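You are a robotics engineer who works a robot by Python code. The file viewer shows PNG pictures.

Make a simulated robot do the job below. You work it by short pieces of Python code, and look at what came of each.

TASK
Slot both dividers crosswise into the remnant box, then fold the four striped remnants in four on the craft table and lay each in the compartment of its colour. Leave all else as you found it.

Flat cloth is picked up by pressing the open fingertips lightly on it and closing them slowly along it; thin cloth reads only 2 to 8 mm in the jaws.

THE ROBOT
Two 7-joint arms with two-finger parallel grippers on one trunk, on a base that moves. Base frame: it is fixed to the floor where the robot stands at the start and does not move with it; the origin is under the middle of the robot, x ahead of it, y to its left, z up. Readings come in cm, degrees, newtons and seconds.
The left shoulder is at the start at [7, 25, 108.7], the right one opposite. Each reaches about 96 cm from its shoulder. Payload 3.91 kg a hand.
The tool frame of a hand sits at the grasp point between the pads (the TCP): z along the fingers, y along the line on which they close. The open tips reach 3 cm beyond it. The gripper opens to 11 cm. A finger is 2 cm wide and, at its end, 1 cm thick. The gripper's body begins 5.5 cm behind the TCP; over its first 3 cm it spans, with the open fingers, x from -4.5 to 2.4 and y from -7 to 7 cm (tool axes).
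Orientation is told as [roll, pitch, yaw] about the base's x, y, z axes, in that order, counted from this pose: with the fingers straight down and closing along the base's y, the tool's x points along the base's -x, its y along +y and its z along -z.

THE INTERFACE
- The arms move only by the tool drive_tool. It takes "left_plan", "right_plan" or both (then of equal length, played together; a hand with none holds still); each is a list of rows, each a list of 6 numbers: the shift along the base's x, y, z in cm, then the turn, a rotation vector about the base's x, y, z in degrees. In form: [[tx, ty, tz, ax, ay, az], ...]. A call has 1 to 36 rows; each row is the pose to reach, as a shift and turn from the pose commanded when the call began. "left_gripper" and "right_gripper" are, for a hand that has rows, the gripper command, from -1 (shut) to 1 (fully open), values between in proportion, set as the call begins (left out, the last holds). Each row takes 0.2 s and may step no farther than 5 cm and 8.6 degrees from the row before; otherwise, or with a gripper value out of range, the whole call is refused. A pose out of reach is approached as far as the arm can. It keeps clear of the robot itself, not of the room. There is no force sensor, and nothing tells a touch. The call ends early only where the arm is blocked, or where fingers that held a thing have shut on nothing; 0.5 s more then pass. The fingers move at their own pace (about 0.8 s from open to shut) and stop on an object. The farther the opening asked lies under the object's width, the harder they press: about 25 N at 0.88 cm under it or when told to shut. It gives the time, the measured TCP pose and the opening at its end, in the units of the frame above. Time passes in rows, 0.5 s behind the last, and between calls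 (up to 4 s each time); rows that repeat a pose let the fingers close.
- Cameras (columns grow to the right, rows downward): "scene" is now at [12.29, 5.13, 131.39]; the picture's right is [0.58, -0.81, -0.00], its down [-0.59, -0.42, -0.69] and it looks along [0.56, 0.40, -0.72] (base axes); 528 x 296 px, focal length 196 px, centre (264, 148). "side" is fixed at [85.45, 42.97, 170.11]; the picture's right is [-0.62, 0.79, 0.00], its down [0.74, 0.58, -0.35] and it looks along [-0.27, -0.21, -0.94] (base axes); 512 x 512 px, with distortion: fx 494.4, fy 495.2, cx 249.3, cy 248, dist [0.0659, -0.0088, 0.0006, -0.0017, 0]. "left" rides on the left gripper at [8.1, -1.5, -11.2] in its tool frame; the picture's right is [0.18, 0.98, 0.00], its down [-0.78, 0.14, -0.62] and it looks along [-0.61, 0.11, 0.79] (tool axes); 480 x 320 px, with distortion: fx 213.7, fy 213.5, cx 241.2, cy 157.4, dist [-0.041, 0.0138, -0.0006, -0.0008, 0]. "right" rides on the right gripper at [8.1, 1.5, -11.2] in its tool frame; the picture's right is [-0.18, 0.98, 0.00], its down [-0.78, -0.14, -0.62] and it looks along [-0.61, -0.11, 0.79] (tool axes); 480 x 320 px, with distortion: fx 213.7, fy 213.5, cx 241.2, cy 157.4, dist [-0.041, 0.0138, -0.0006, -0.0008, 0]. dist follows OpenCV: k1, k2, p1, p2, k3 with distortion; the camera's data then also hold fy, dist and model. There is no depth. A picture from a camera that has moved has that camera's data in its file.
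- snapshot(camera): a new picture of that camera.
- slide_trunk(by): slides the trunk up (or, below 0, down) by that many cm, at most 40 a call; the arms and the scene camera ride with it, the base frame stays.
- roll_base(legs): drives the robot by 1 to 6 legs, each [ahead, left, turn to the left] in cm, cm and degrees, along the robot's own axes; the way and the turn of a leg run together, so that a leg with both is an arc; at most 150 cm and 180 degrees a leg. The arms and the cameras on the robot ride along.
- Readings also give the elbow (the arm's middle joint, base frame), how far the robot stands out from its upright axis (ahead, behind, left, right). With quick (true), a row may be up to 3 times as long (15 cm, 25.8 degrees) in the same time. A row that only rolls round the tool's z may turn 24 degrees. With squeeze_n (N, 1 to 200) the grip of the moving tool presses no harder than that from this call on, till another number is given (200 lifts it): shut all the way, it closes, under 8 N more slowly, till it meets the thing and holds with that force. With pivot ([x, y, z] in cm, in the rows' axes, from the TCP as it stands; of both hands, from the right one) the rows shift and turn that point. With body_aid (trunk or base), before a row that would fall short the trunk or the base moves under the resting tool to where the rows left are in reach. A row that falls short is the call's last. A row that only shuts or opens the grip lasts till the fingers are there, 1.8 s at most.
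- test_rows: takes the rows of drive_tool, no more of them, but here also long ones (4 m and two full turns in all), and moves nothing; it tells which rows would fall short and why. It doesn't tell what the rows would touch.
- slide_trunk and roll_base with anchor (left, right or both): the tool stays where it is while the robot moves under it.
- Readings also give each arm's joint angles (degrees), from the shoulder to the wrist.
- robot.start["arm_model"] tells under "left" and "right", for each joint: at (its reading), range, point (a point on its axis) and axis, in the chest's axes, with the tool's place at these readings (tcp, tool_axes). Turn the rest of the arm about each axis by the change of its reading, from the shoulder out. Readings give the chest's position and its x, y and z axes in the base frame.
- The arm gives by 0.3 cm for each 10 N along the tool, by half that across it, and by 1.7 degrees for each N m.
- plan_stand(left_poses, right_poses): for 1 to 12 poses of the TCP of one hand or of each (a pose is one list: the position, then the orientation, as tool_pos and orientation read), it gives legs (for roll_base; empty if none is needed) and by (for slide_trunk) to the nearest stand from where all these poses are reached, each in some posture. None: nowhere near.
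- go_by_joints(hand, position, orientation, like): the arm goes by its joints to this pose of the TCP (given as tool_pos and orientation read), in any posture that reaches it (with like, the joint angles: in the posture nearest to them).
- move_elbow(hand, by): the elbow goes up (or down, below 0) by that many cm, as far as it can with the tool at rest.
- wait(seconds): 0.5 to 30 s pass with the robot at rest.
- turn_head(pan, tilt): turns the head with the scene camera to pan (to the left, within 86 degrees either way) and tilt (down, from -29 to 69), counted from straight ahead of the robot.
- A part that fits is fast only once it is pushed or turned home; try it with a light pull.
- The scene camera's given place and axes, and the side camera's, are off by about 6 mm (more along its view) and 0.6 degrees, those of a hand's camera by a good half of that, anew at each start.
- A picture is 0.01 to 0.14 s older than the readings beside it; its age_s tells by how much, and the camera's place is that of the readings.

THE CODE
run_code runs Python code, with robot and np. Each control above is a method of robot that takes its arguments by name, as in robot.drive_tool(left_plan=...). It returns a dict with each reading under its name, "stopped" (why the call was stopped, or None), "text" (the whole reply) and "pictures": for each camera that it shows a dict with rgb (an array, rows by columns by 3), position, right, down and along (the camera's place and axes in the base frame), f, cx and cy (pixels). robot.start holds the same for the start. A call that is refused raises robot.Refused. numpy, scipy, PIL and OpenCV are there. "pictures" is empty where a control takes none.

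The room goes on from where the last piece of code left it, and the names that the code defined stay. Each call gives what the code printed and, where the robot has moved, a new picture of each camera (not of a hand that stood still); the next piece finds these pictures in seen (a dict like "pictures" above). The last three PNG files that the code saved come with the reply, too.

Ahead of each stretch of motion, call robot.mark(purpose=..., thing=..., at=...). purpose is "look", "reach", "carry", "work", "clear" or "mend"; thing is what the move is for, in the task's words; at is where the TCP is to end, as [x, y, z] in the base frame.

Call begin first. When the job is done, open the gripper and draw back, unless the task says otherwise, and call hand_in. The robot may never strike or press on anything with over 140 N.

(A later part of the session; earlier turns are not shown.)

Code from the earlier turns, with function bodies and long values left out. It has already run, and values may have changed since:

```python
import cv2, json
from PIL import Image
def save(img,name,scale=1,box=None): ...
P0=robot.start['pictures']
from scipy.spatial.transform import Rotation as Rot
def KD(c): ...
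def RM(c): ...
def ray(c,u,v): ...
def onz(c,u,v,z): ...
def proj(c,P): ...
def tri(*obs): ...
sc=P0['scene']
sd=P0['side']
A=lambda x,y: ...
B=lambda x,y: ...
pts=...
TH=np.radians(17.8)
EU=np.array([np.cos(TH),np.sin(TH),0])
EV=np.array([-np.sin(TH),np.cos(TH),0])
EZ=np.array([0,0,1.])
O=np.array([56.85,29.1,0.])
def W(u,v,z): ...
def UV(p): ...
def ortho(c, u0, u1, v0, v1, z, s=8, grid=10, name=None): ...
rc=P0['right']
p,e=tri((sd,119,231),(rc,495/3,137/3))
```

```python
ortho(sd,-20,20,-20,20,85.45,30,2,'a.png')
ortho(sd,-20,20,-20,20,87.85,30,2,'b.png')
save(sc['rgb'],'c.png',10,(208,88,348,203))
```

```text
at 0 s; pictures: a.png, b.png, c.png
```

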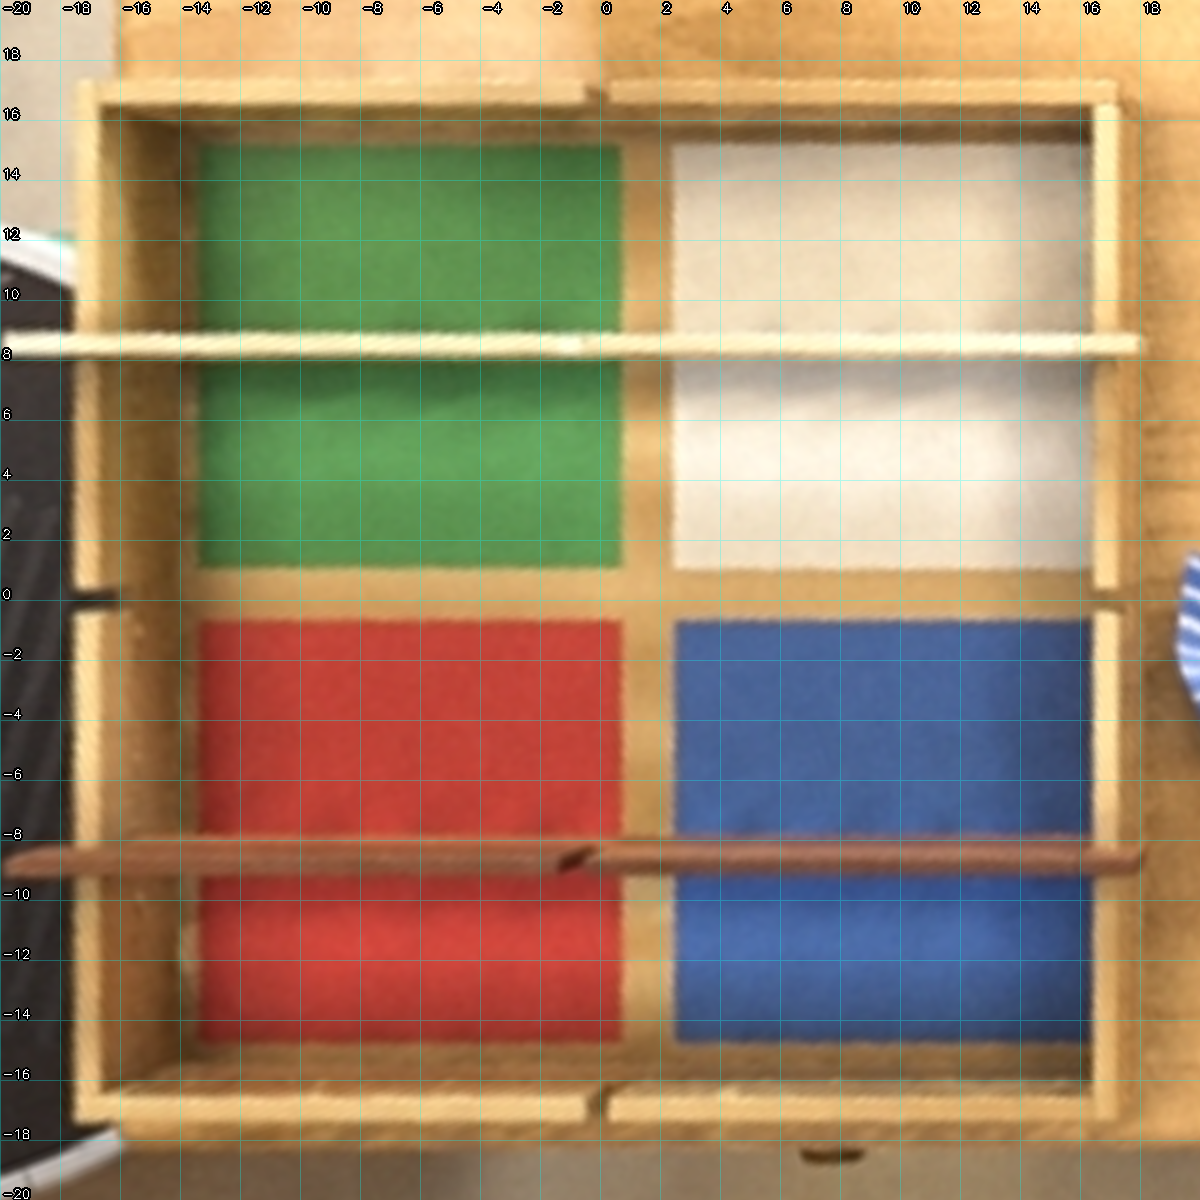

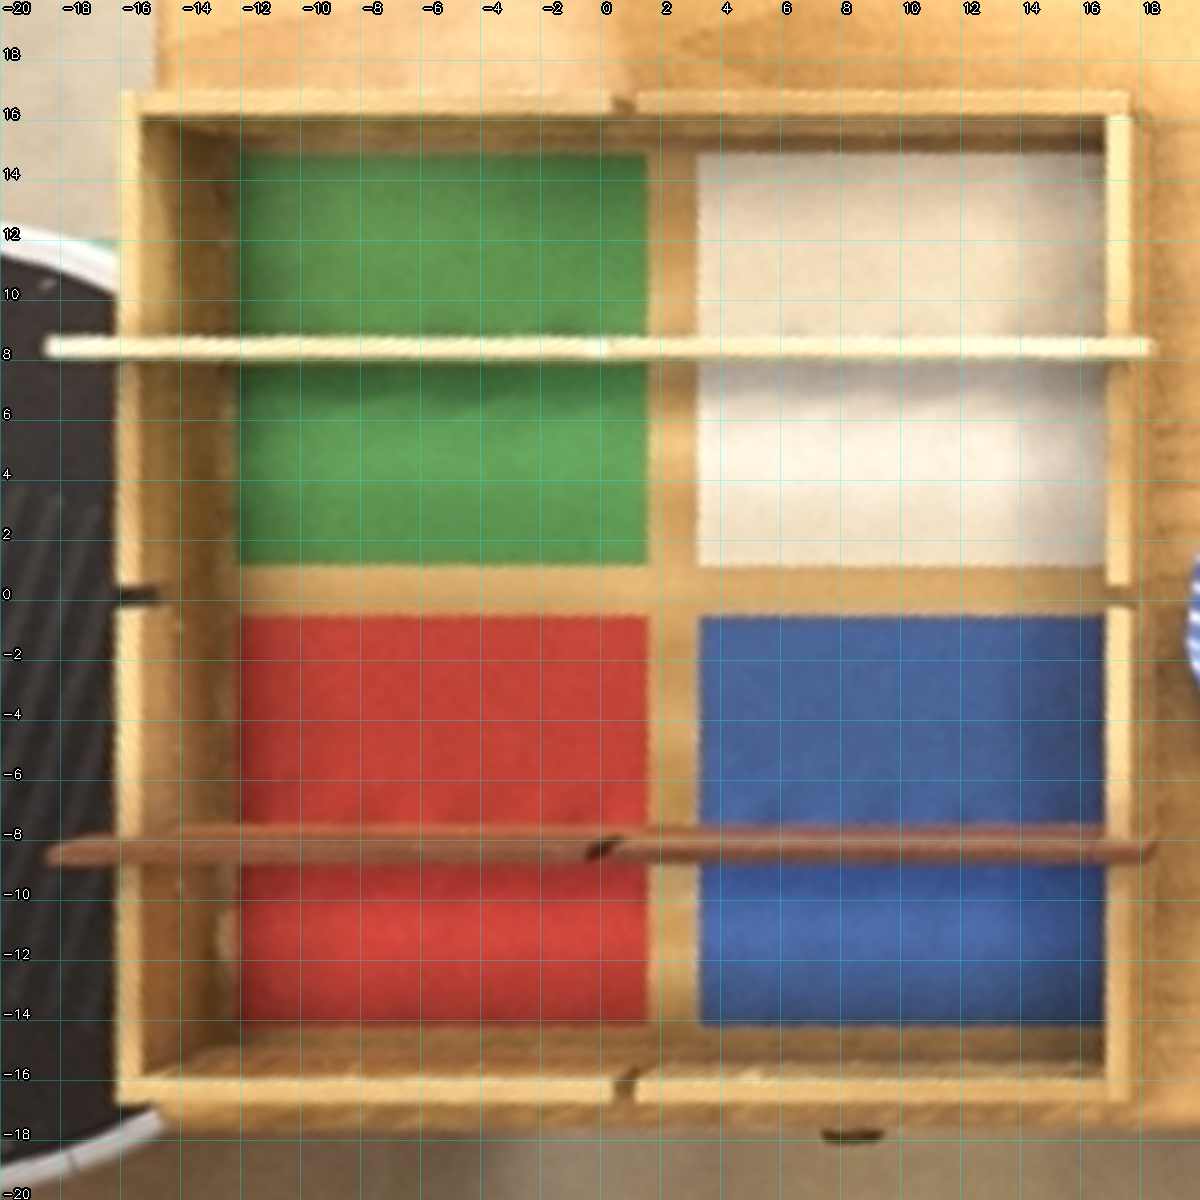

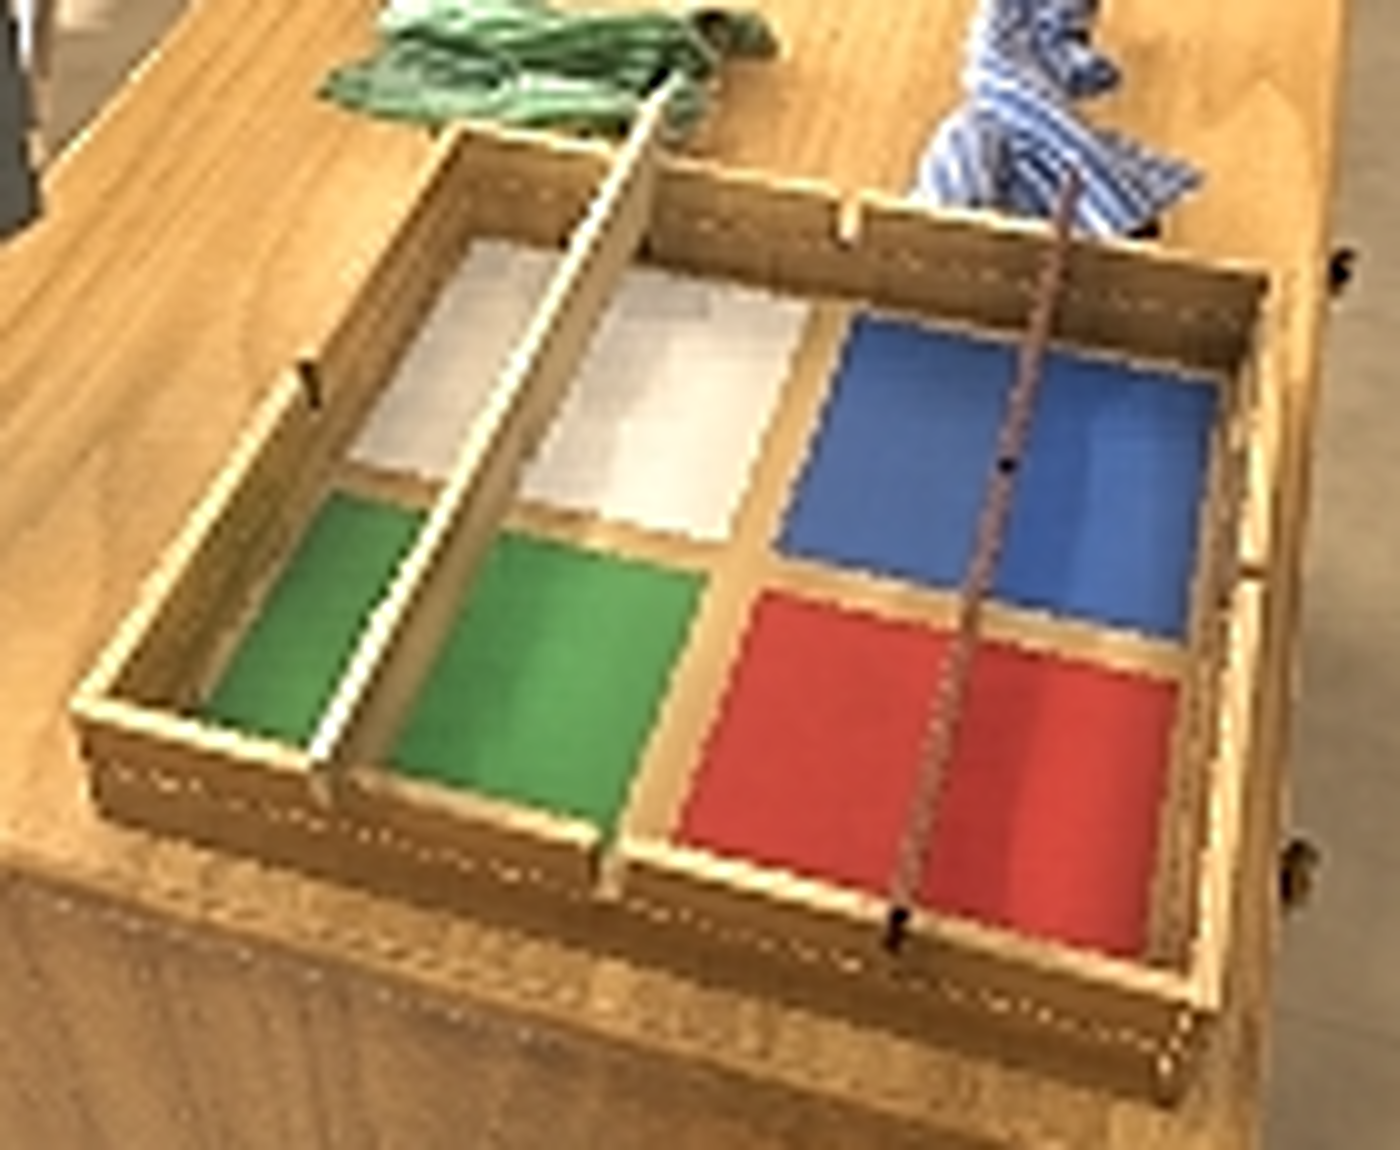

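```python
from scipy.spatial.transform import Slerp
R0=Rot.from_matrix(np.diag([-1.,1,-1]))
def Rrpy(rpy): return Rot.from_euler('xyz',rpy,degrees=True)*R0
def rpy(R): return (R*R0.inv()).as_euler('xyz',degrees=True)
THD=17.8
def RT(yaw=0,pitch=0,roll=0): # orientation in table frame: yaw about z, then pitch about own y, roll about own x
    return Rot.from_euler('ZYX',[THD+yaw,pitch,roll],degrees=True)*R0
S={'last':robot.start}
CMD={h:(np.array(robot.start[h+'_tool_pos'],float),Rrpy(robot.start[h+'_orientation'])) for h in('left','right')}
def meas(h,r=None):
    r=r or S['last']; return np.array(r[h+'_tool_pos'],float),Rrpy(r[h+'_orientation'])
def sync(hs=('left','right')):
    for h in hs: CMD[h]=meas(h)
def rel(h,poses):
    p0,Ra=CMD[h]
    return [[float(x) for x in list(p-p0)+list((R*Ra.inv()).as_rotvec(degrees=True))] for p,R in poses]
def dense(start,wps,rnd=2.0,k=0.5):
    # polyline through the poses with rounded corners; returns parameter, positions, rotations
    ps=[start[0]]+[np.array(w[0],float) for w in wps]; Rs=[start[1]]+[w[1] for w in wps]
    L=[0]
    for i in range(1,len(ps)):
        L.append(L[-1]+max(np.linalg.norm(ps[i]-ps[i-1]),k*np.degrees((Rs[i]*Rs[i-1].inv()).magnitude()),1e-3))
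    return np.array(L),np.array(ps),Rot.concatenate(Rs)
def sample(L,ps,Rs,s,rnd):
    sl=Slerp(L,Rs); out=[]
    for x in s:
        w=min(rnd,x,L[-1]-x); xs=np.clip(x+np.linspace(-w,w,9),0,L[-1])
        p=np.array([np.interp(xs,L,ps[:,j]).mean() for j in range(3)])
        out.append((p,sl(xs).mean()))
    return out
def ease(n,a=0.25):
    t=(np.arange(n)+.5)/n; v=np.minimum(1,np.minimum(t/a+.15,(1-t)/a+.15)); c=np.cumsum(v); return c/c[-1]
def plan(h,wps,v=3.8,n=None,rnd=2.0,start=None):
    L,ps,Rs=dense(start or CMD[h],wps)
    if n is None:
        n=1
        while np.max(np.diff(np.r_[0,ease(n)]))*L[-1]>v: n+=1
    return sample(L,ps,Rs,ease(n)*L[-1],rnd)
def report(r):
    for h in('left','right'):
        p,R=meas(h,r); e=rpy(R); print(h,'UV',UV(p),'rpy',e,'open',r[h+'_opening'],'err',p-CMD[h][0],'J',r[h+'_joint angles'])
    print('stopped:',r['stopped'],'t',r['clock'],'base',r['robot x, y, heading'],'chest',r['chest position'])
def run(left=None,right=None,lg=None,rg=None,quiet=False,**kw):
    n=max(len(left or []),len(right or []))
    if left: left=list(left)+[left[-1]]*(n-len(left))
    if right: right=list(right)+[right[-1]]*(n-len(right))
    for i in range(0,n,36):
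        a=dict(kw)
        if left:
            a['left_plan']=rel('left',left[i:i+36])
            if lg is not None: a['left_gripper']=float(lg)
        if right:
            a['right_plan']=rel('right',right[i:i+36])
            if rg is not None: a['right_gripper']=float(rg)
        r=robot.drive_tool(**a); S['last']=r
        if left: CMD['left']=left[i:i+36][-1]
        if right: CMD['right']=right[i:i+36][-1]
        if r['stopped']:
            print('STOPPED',r['text']); report(r); sync([h for h,x in(('left',left),('right',right)) if x]); return r
    if not quiet: report(r)
    return r
def both(lw,rw,v=3.8,rnd=2.0):
    n=max(len(plan('left',lw,v)),len(plan('right',rw,v)))
    return plan('left',lw,n=n,rnd=rnd),plan('right',rw,n=n,rnd=rnd)
def test(left=None,right=None):
    a={}
    def thin(x):
        if len(x)<=36: return x
        return [x[i] for i in np.linspace(0,len(x)-1,36).round().astype(int)]
    if left: a['left_plan']=rel('left',thin(left))
    if right: a['right_plan']=rel('right',thin(right))
    r=robot.test_rows(**a); print(r['text']); return r
def G(cm): return cm/11*2-1
def mark(p,t,at): robot.mark(purpose=p,thing=t,at=[round(float(x),1) for x in at])
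def snap(c): return robot.snapshot(camera=c)['pictures'][c]
print(UV(CMD['right'][0]),UV(CMD['left'][0]))
pl=plan('right',[(W(-2,-8.45,98),RT()),(W(-2,-8.45,93),RT())])
print(len(pl)); r=test(right=pl+plan('right',[(W(-2,-8.45,87.8),RT()),(W(-2,0,85),RT()),(W(-2,0,95),RT()),(W(-2,8.45,88),RT()),(W(0,-2,92),RT(90)),(W(0,-2,85),RT(90))],start=pl[-1]))
print(r.keys())
r=test(right=pl+plan('right',[(W(-2,-8.45,87.8),RT()),(W(-2,0,85),RT()),(W(-2,0,95),RT()),(W(-2,8.45,88),RT()),(W(0,-2,92),RT(-90)),(W(0,-2,85),RT(-90))],start=pl[-1]))
r=test(left=plan('left',[(W(-2,8.45,95),RT()),(W(-2,8.45,88),RT()),(W(0,2,92),RT(-90)),(W(0,2,85),RT(-90))]))
```

```text
[ -7.62 -26.34 107.7 ] [-11.49  23.34 103.44]
9
right hand would fall short: row 16, 17, 18, 19, 20, 21, 22, 23, 24, 25, 26, 27, 28, 29, 30, 31, 32, 33, 34, 35, 36 (row 16: joint 2 at its end (1 is at the shoulder); short by 1.3 cm and 0.0 degrees; no clear posture reaches the last pose from here; it does with the base 10.0 cm ahead and 0.0 to the left; it does with the tool turned by [5.0, -14.0, 0.0] degrees about the base axes; with body_aid the robot looks for a place from which the rows are in reach)
dict_keys(['stopped', 'text', 'right hand would fall short', 'pictures'])
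right hand would fall short: row 16, 17, 18, 19, 20, 21, 22, 23, 24, 25, 26, 27, 28, 29, 30, 31, 32, 33, 34, 35, 36 (row 16: joint 2 at its end (1 is at the shoulder); short by 1.3 cm and 0.0 degrees; no clear posture reaches the last pose from here; it does with the base 10.0 cm ahead and 0.0 to the left; it does with the tool turned by [14.0, 5.0, 0.0] degrees about the base axes; with body_aid the robot looks for a place from which the rows are in reach)
every row is in reach
at 0 s; pictures: scene, side
```

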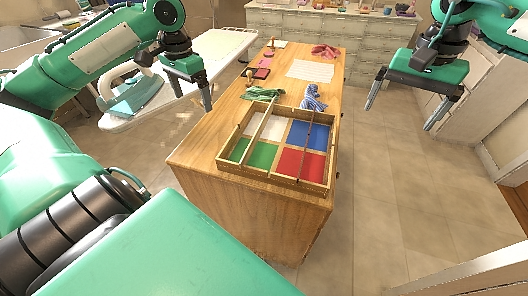

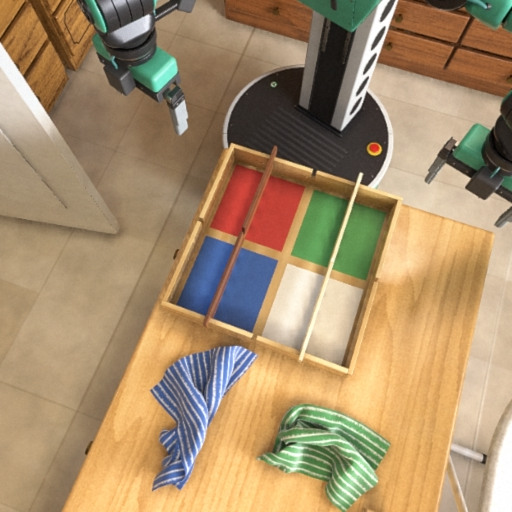

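```python
pl=plan('left',[(W(-3,-4,99),RT()),(W(-2,-8.45,96),RT()),(W(-2,-8.45,92.5),RT())])
r=test(left=pl+plan('left',[(W(-2,-8.45,87.8),RT()),(W(-2,0,88),RT()),(W(-2,0,85),RT()),(W(-2,0,95),RT()),(W(-2,8.45,88),RT()),(W(0,2,92),RT(-90)),(W(0,2,85),RT(-90))],start=pl[-1]))
if 'every row' in r['text']:
    mark('reach','dark divider',W(-2,-8.45,87.8))
    r=run(left=pl,lg=G(4))
    print(r['pictures'].keys())
```

```text
every row is in reach
left UV [-2.12 -8.51 92.59] rpy [-0.2  0.1 17.7] open 3.98 err [-0.1  -0.09  0.09] J [-54.9, 145.4, 47.1, 104.7, 114.6, -64.4, 71.4]
right UV [ -7.61 -26.38 107.71] rpy [ 0.  -0.2  0.3] open 11.0 err [ 0.02 -0.03  0.01] J [109.1, 14.0, -88.7, 84.8, -72.3, 97.3, -108.1]
stopped: None t 3.6 base [-0.39, -0.17, 0.0] chest [0.46, 0.08, 108.63]
dict_keys([])
at 4 s; pictures: scene, left, side
```

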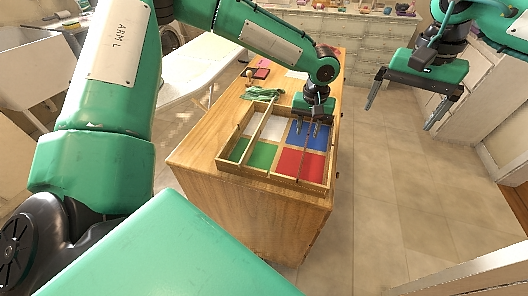

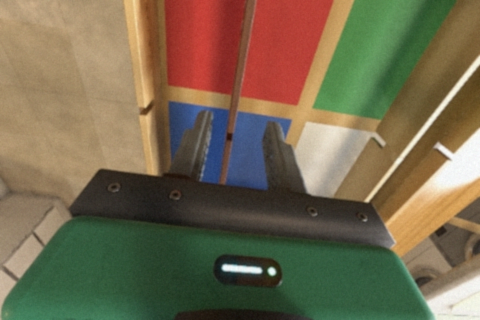

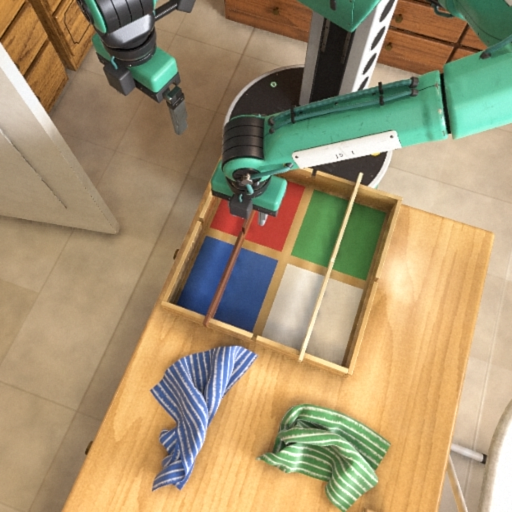

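```python
lc=seen['left']
ortho(lc,-14,10,-20,20,87.85,30,2,'a.png')
ortho(lc,-14,20,-20,20,85.45,30,2,'b.png')
im=cv2.resize(lc['rgb'],None,fx=3,fy=3,interpolation=cv2.INTER_CUBIC)
p,R=meas('left')
for sx in(-1,1):
  for sy in(-1,1):
    q=proj(lc,p+R.apply([sx*1,sy*2,3]))[0]; cv2.circle(im,(int(q[0]*3+1),int(q[1]*3+1)),3,(255,255,0),-1)
Image.fromarray(im).save('c.png')
```

```text
at 4 s; pictures: a.png, b.png, c.png
```

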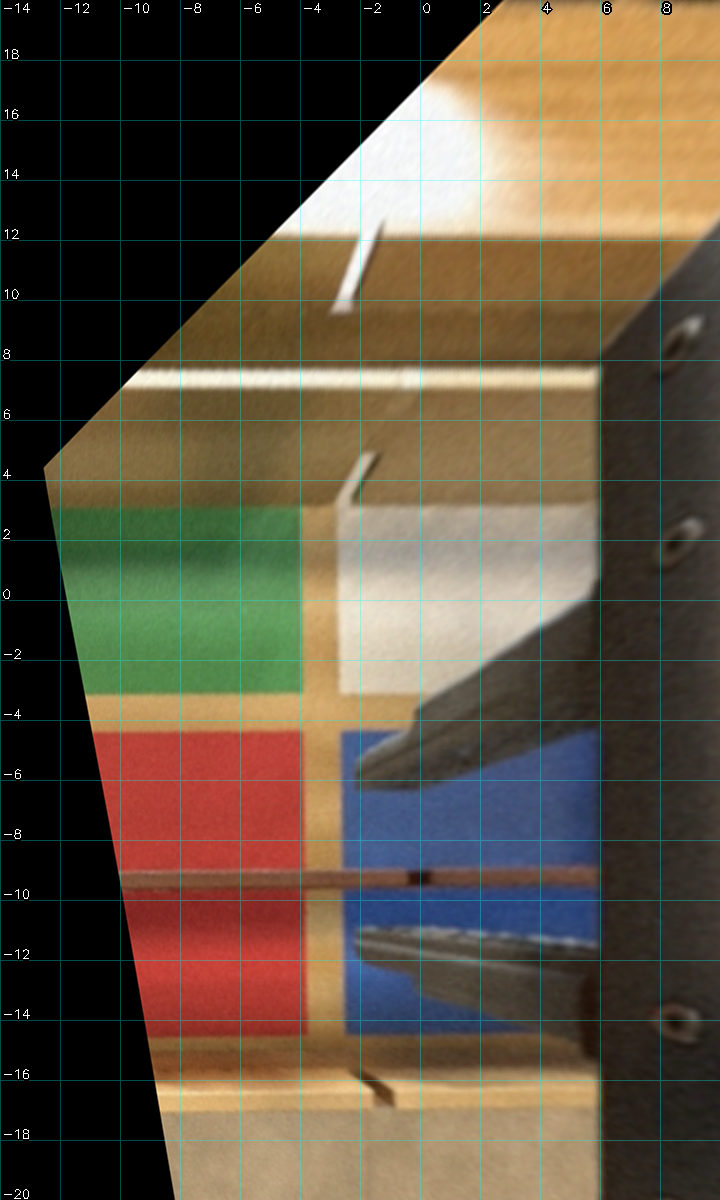

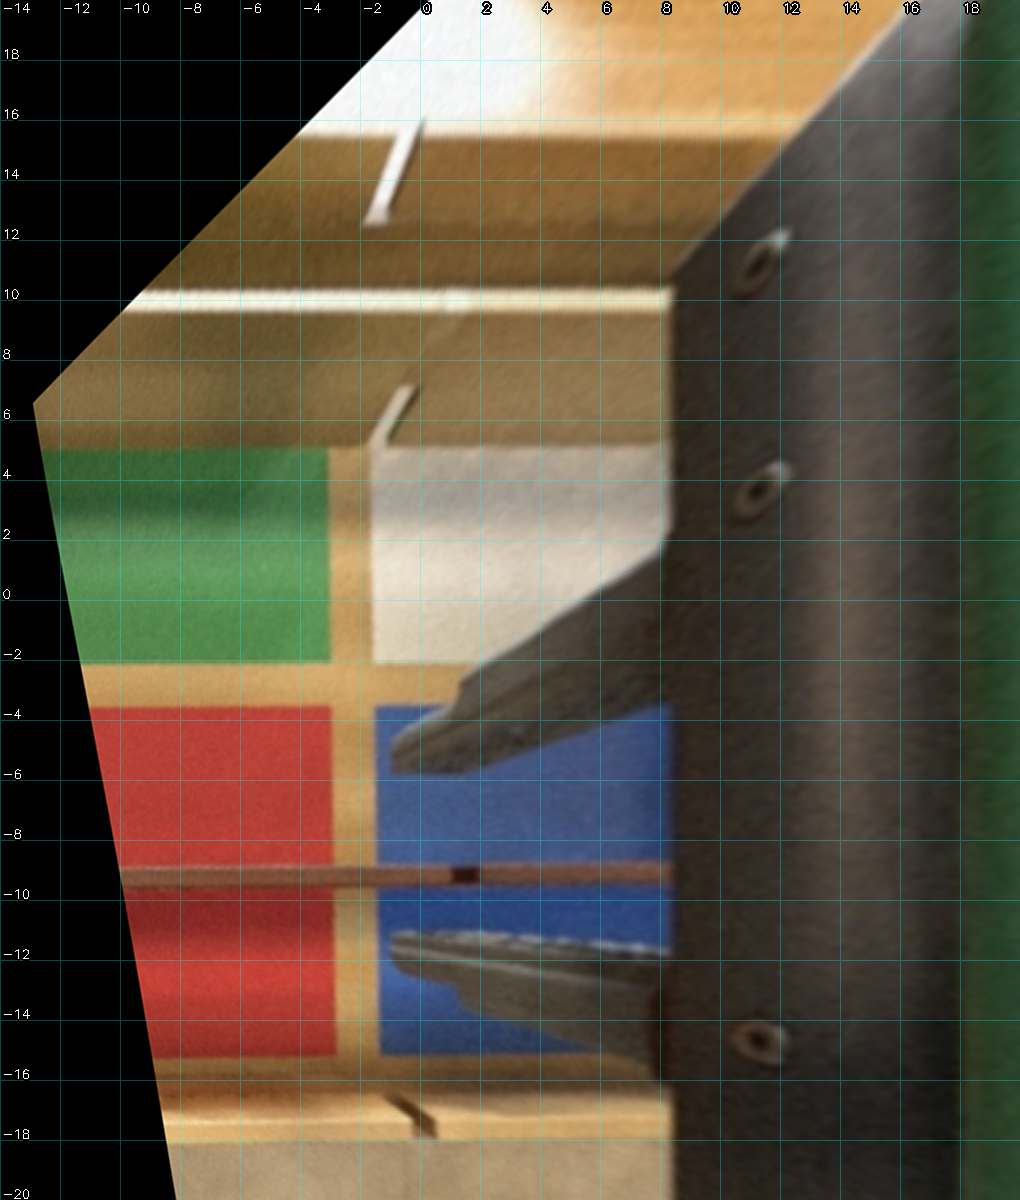

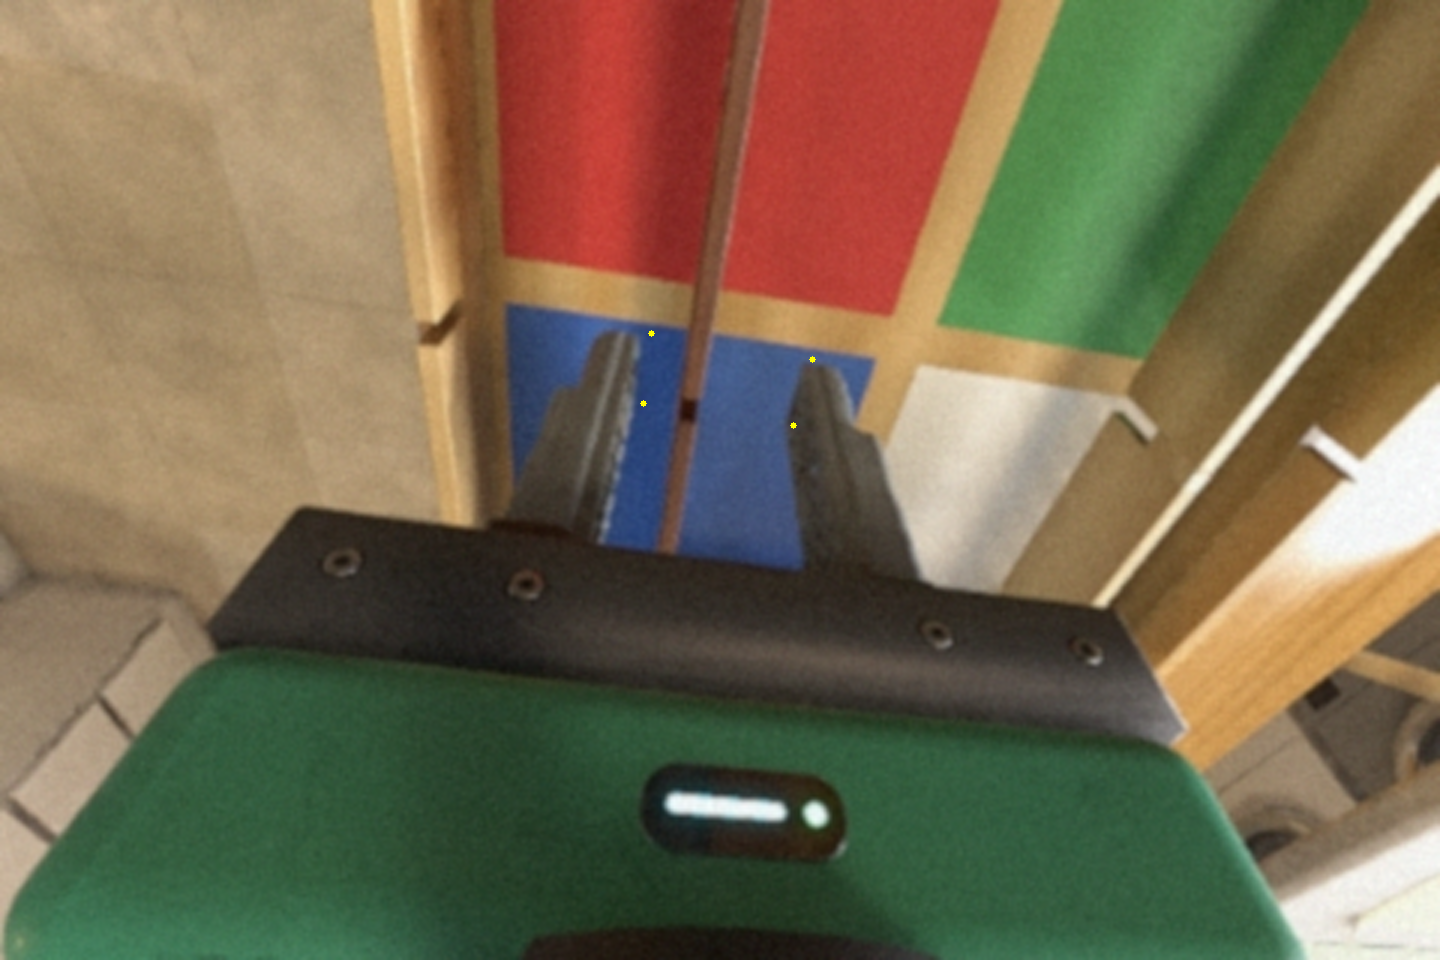

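```python
L1=lc
mark('reach','dark divider',W(-2,-9.0,87.8))
r=run(left=plan('left',[(W(-2,-9.0,87.8),RT(0.2))],v=2),quiet=True)
r=run(left=[CMD['left']],lg=-1)
print(r['text'])
L2=snap('left'); s2=snap('side')
mark('carry','dark divider',W(-2,-0.55,88.3))
r=run(left=plan('left',[(W(-2,-9.0,88.4),RT(0.2)),(W(-2,-0.55,88.4),RT(0.1)),(W(-2,-0.55,88.2),RT(0.1))],v=2,rnd=.3))
ortho(snap('side'),-22,22,-10,10,85.45,30,2,'a.png')
```

```text
left UV [-2.17 -9.05 87.87] rpy [-0.1  0.2 18.3] open 0.55 err [-0.15 -0.1   0.07] J [-60.3, 146.4, 46.9, 104.4, 110.2, -60.9, 74.4]
right UV [ -7.61 -26.38 107.71] rpy [ 0.  -0.2  0.3] open 11.0 err [ 0.02 -0.03  0.01] J [109.1, 14.0, -88.7, 84.9, -72.3, 97.2, -108.0]
stopped: None t 5.4 base [-0.39, -0.17, 0.0] chest [0.47, 0.08, 108.67]
clock: 5.4
left_tool_pos: [57.55, 19.82, 87.87]
left_orientation: [-0.1, 0.2, 18.3]
left_opening: 0.55
left_joint angles: [-60.3, 146.4, 46.9, 104.4, 110.2, -60.9, 74.4]
left_elbow: [37.29, 45.9, 124.49]
right_tool_pos: [57.67, 1.66, 107.71]
right_orientation: [0.0, -0.2, 0.3]
right_opening: 11.0
right_joint angles: [109.1, 14.0, -88.7, 84.9, -72.3, 97.2, -108.0]
right_elbow: [44.1, -32.7, 121.62]
left joints allow a turn about the tool's z of: [240.0, -90.0]
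trunk travel left (down, up): [-52.2, 41.8]
robot x, y, heading: [-0.39, -0.17, 0.0]
stands out: [63.0, 29.0, 54.0, 40.0]
chest position: [0.47, 0.08, 108.67]
chest axes: [[1.0, -0.0001, -0.0044], [0.0001, 1.0, -0.0007], [0.0044, 0.0007, 1.0]]
head pan, tilt: [35.5, 46.3]
left UV [-2.13 -0.67 88.31] rpy [ 0.3 -0.1 17.7] open 0.55 err [-0.08 -0.15  0.11] J [-55.3, 135.8, 41.7, 109.7, 107.1, -62.3, 68.6]
right UV [ -7.6  -26.38 107.7 ] rpy [ 0.  -0.1  0.3] open 11.0 err [ 0.03 -0.03  0.  ] J [109.1, 14.0, -88.7, 84.9, -72.3, 97.2, -108.1]
stopped: None t 7.1 base [-0.39, -0.17, 0.0] chest [0.45, 0.1, 108.67]
at 7 s; pictures: scene, left, side, a.png
```

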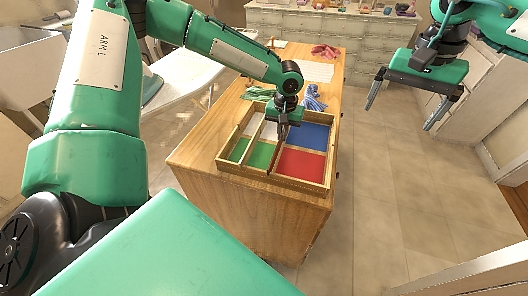

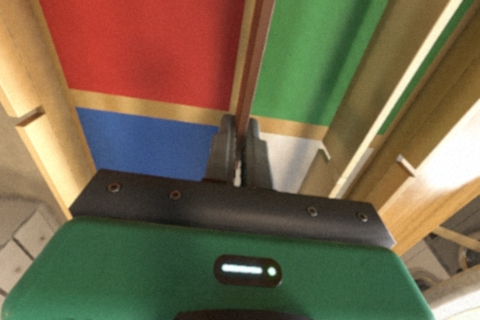

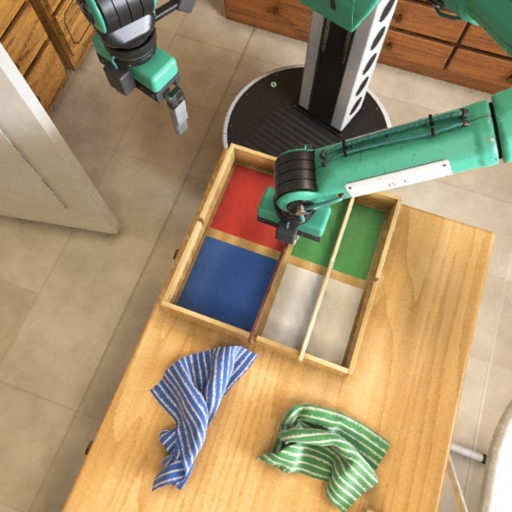

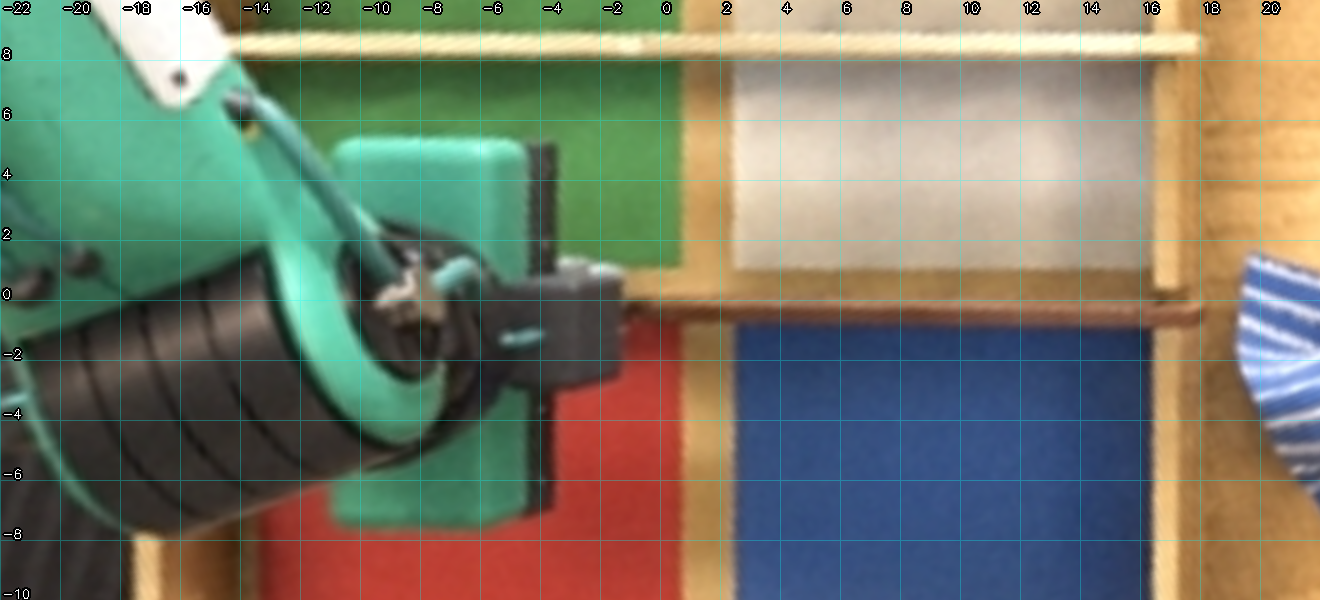

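```python
def avg(c,n=4):
    ps=[snap(c) for _ in range(n)]; q=dict(ps[-1]); q['rgb']=np.mean([p['rgb'].astype(float) for p in ps],0).round().astype(np.uint8); return q
s3=avg('side');c3=avg('scene');L3=avg('left')
a=np.vstack([ortho(s3,10,22,-2,2,88.3,100,1),ortho(s3,10,22,-2,2,85.45,100,1),ortho(sd,10,22,-2,2,85.45,100,1)]);Image.fromarray(a).save('a.png')
a=np.vstack([ortho(c3,-22,-4,-3,3,88.3,60,1),ortho(c3,-22,-4,-3,3,85.45,60,1),ortho(sc,-22,-4,-3,3,85.45,60,1)]);Image.fromarray(a).save('b.png')
a=np.vstack([ortho(L3,-14,2,-4,3,88.15,60,1),ortho(L3,-14,2,-4,3,80.55,60,1)]);Image.fromarray(a).save('c.png')
print(c3['position'],sc['position'],c3['along'],sc['along'])
```

```text
[ 12.43   5.01 131.43] [ 12.29   5.13 131.39] [ 0.56  0.4  -0.73] [ 0.56  0.4  -0.72]
at 7 s; pictures: a.png, b.png, c.png
```

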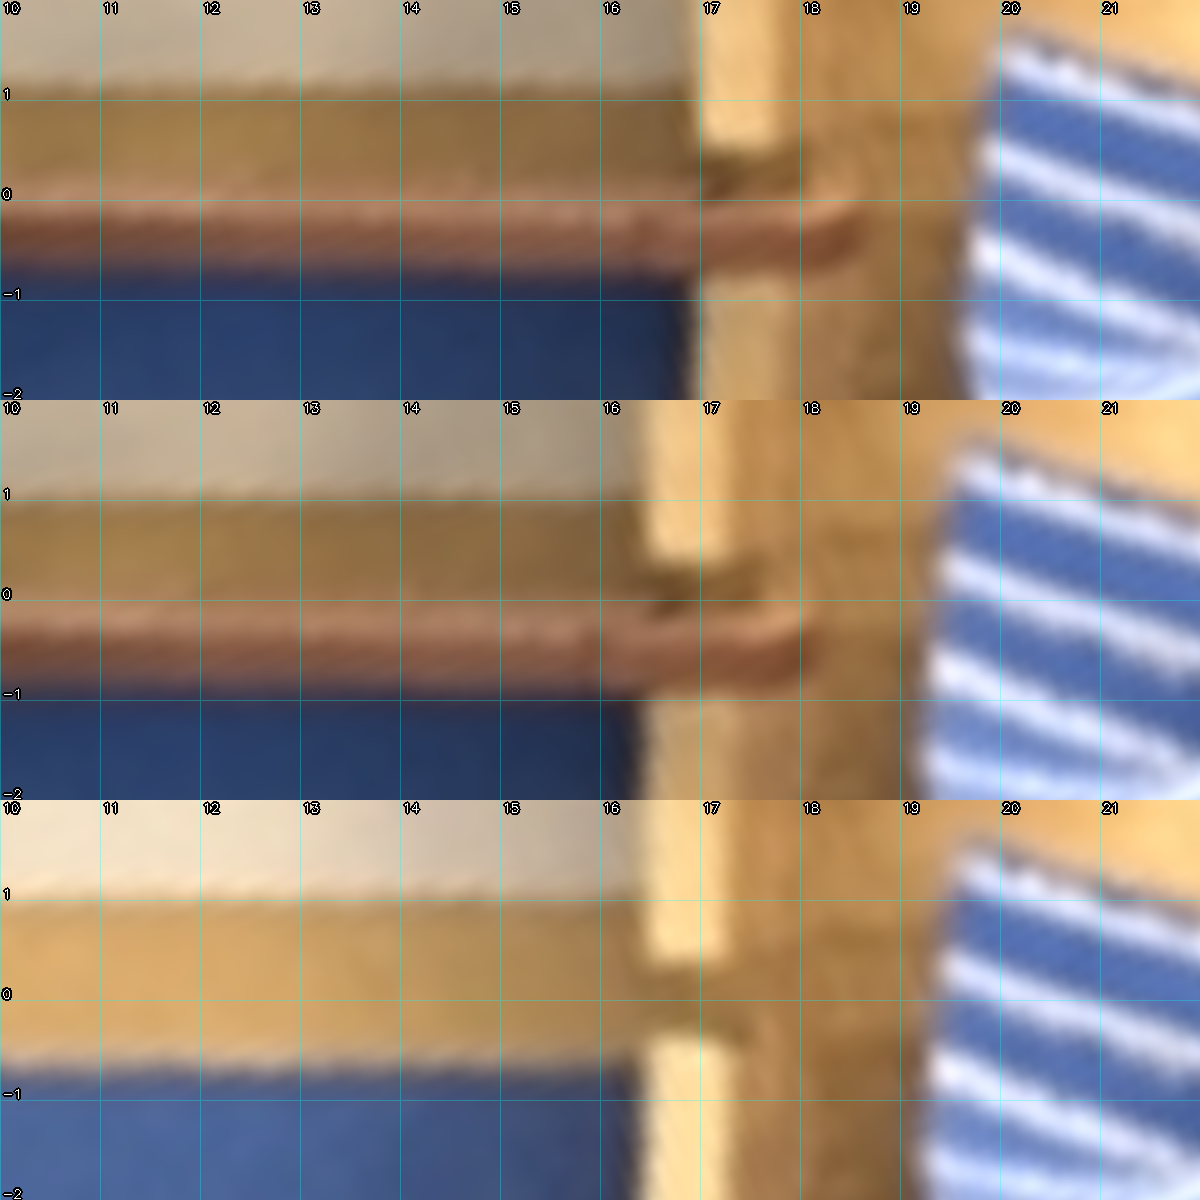

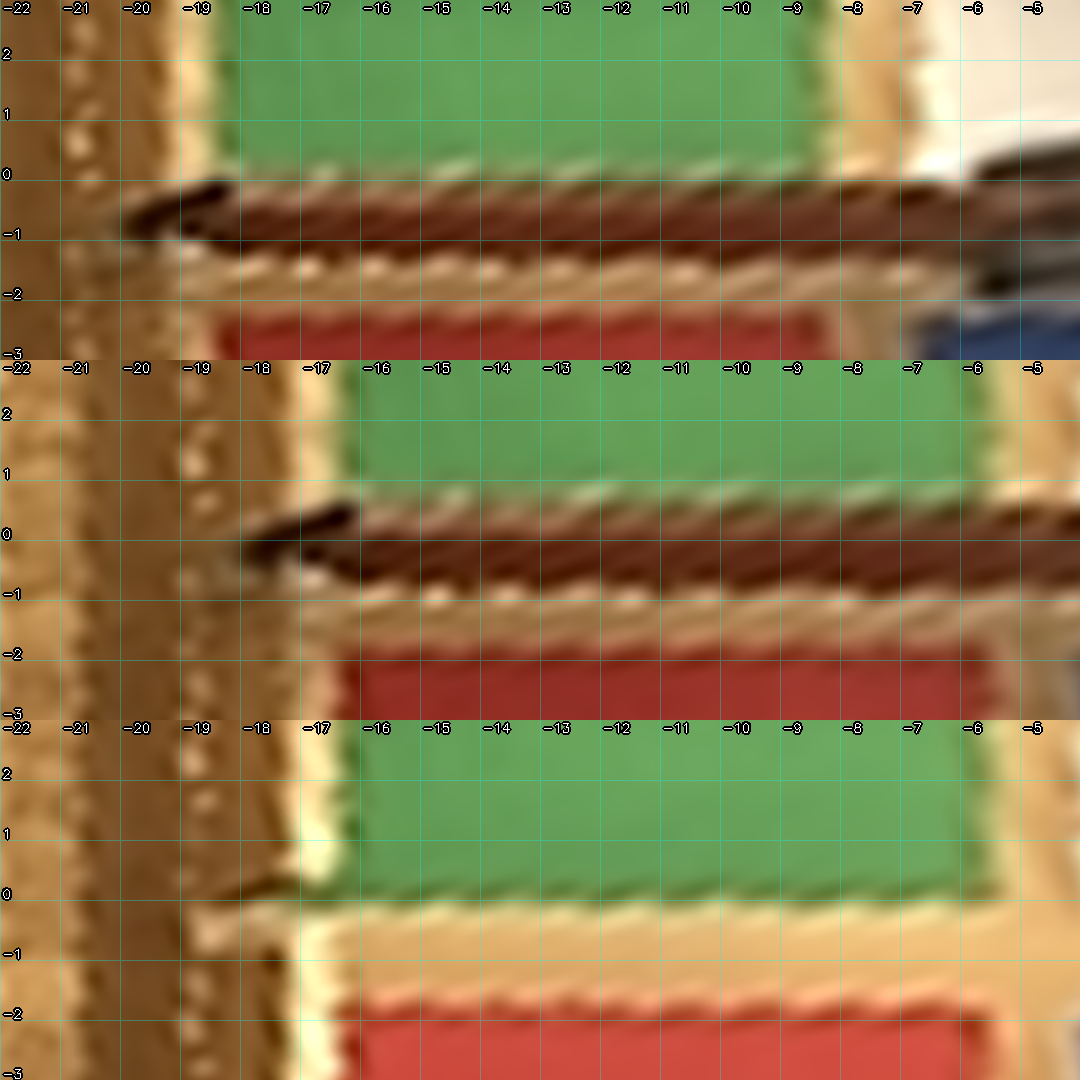

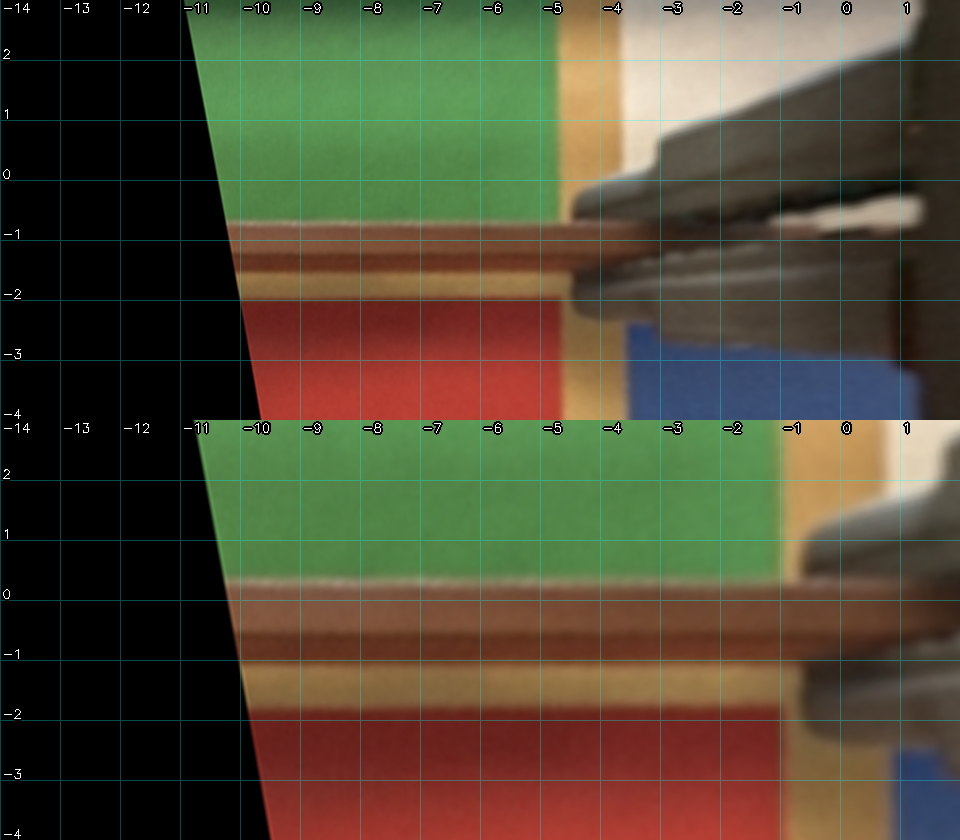

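```python
def edge_v(c,z,us,v0,v1,fn,w=.5):
    out=[]
    for u in us:
        im=ortho(c,u-w,u+w,v0,v1,z,50,0).astype(float); pr=fn(im).mean(1)
        vs=v1-(np.arange(len(pr))+.5)/50
        a,b=pr[:5].mean(),pr[-5:].mean(); t=(pr-b)/(a-b)
        i=np.where(t>.5)[0].max(); out.append(vs[i]-(t[i]-.5)/(t[i]-t[i+1])/50)
    return np.array(out)
us=np.arange(4,16,1.)
rb=lambda im:im[...,0]-im[...,2]
e=edge_v(s3,88.3,us,-1.5,-.2,rb);print(e,np.polyfit(us,e,1)*[57.3,1])
e=edge_v(sd,87.85,us,-9.6,-8.3,rb);print(e,np.polyfit(us,e,1)*[57.3,1])
e=edge_v(sd,80.7,us,-1.7,-.2,rb);print(e,np.polyfit(us,e,1)*[57.3,1])
us2=np.arange(-15,-2,1.)
rg=lambda im:im[...,1]
e=edge_v(sd,80.7,us2,-1.7,-.2,rg);print(e,np.polyfit(us2,e,1)*[57.3,1])
e=edge_v(sd,80.7,us2,.2,1.7,lambda im:im[...,0]);print(e,np.polyfit(us2,e,1)*[57.3,1])
```

```text
[-0.62 -0.62 -0.64 -0.64 -0.65 -0.65 -0.67 -0.69 -0.69 -0.71 -0.71 -0.73] [-0.58 -0.57]
[-8.78 -8.79 -8.77 -8.79 -8.78 -8.79 -8.78 -8.79 -8.78 -8.78 -8.77 -8.79] [-0.   -8.78]
[-0.97 -0.97 -0.97 -0.98 -0.96 -0.97 -0.96 -0.97 -0.97 -0.96 -0.97 -0.95] [ 0.05 -0.98]
[-0.97 -0.94 -0.95 -0.96 -0.95 -0.94 -0.97 -0.94 -0.95 -0.96 -0.94 -0.96
 -0.95] [ 0.04 -0.95]
[0.86 0.88 0.88 0.88 0.89 0.89 0.86 0.9  0.87 0.87 0.88 0.86 0.87] [-0.03  0.87]
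at 7 s; pictures: none, as the robot has not moved
```

```python
mark('carry','dark divider',W(-2,-0.3,85.4))
r=run(left=plan('left',[(W(-2,-0.30,88.0),RT(0.7))],n=2))
s3=avg('side')
e=edge_v(s3,88.1,us,-1.3,0,rb);print(e,np.polyfit(us,e,1)*[57.3,1])
```

```text
left UV [-2.08 -0.36 88.1 ] rpy [ 0.2  0.  18.2] open 0.55 err [-0.06 -0.08  0.1 ] J [-55.8, 135.0, 42.3, 109.8, 106.5, -62.9, 69.0]
right UV [ -7.59 -26.32 107.71] rpy [-0.1 -0.2  0.3] open 11.0 err [0.02 0.03 0.01] J [109.2, 13.9, -88.6, 84.8, -72.3, 97.3, -108.1]
stopped: None t 7.9 base [-0.39, -0.17, 0.0] chest [0.48, 0.14, 108.59]
[-0.53 -0.52 -0.51 -0.52 -0.53 -0.53 -0.51 -0.52 -0.52 -0.52 -0.51 -0.52] [ 0.03 -0.52]
at 8 s; pictures: scene, left, side
```

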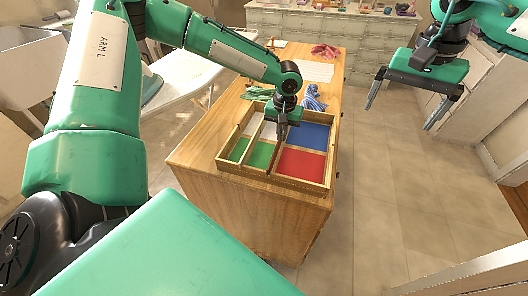

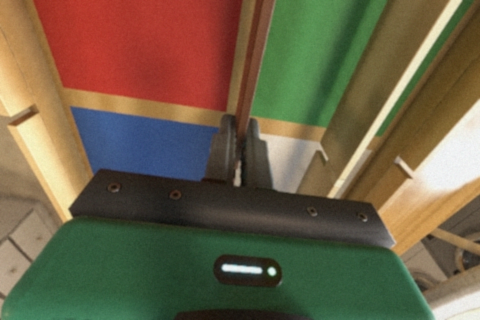

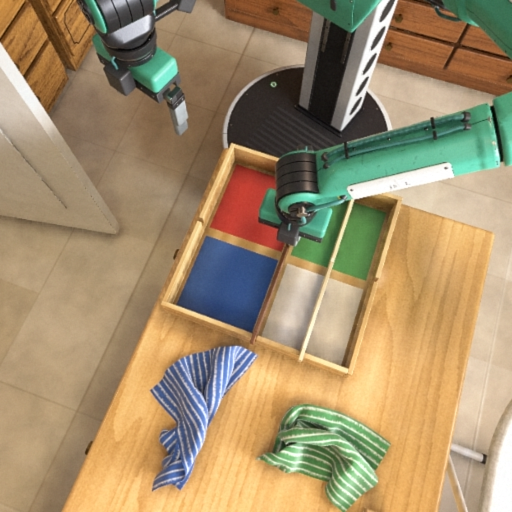

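```python
c3=avg('scene')
a=np.vstack([ortho(s3,10,22,-2,2,88.1,100,1),ortho(s3,10,22,-2,2,85.45,100,1),ortho(s3,-2,10,-2,2,88.1,100,1)]);Image.fromarray(a).save('a.png')
a=np.vstack([ortho(c3,-22,-4,-3,3,88.1,60,1),ortho(c3,-22,-4,-3,3,85.45,60,1),ortho(sc,-22,-4,-3,3,85.45,60,1)]);Image.fromarray(a).save('b.png')
```

```text
at 8 s; pictures: a.png, b.png
```

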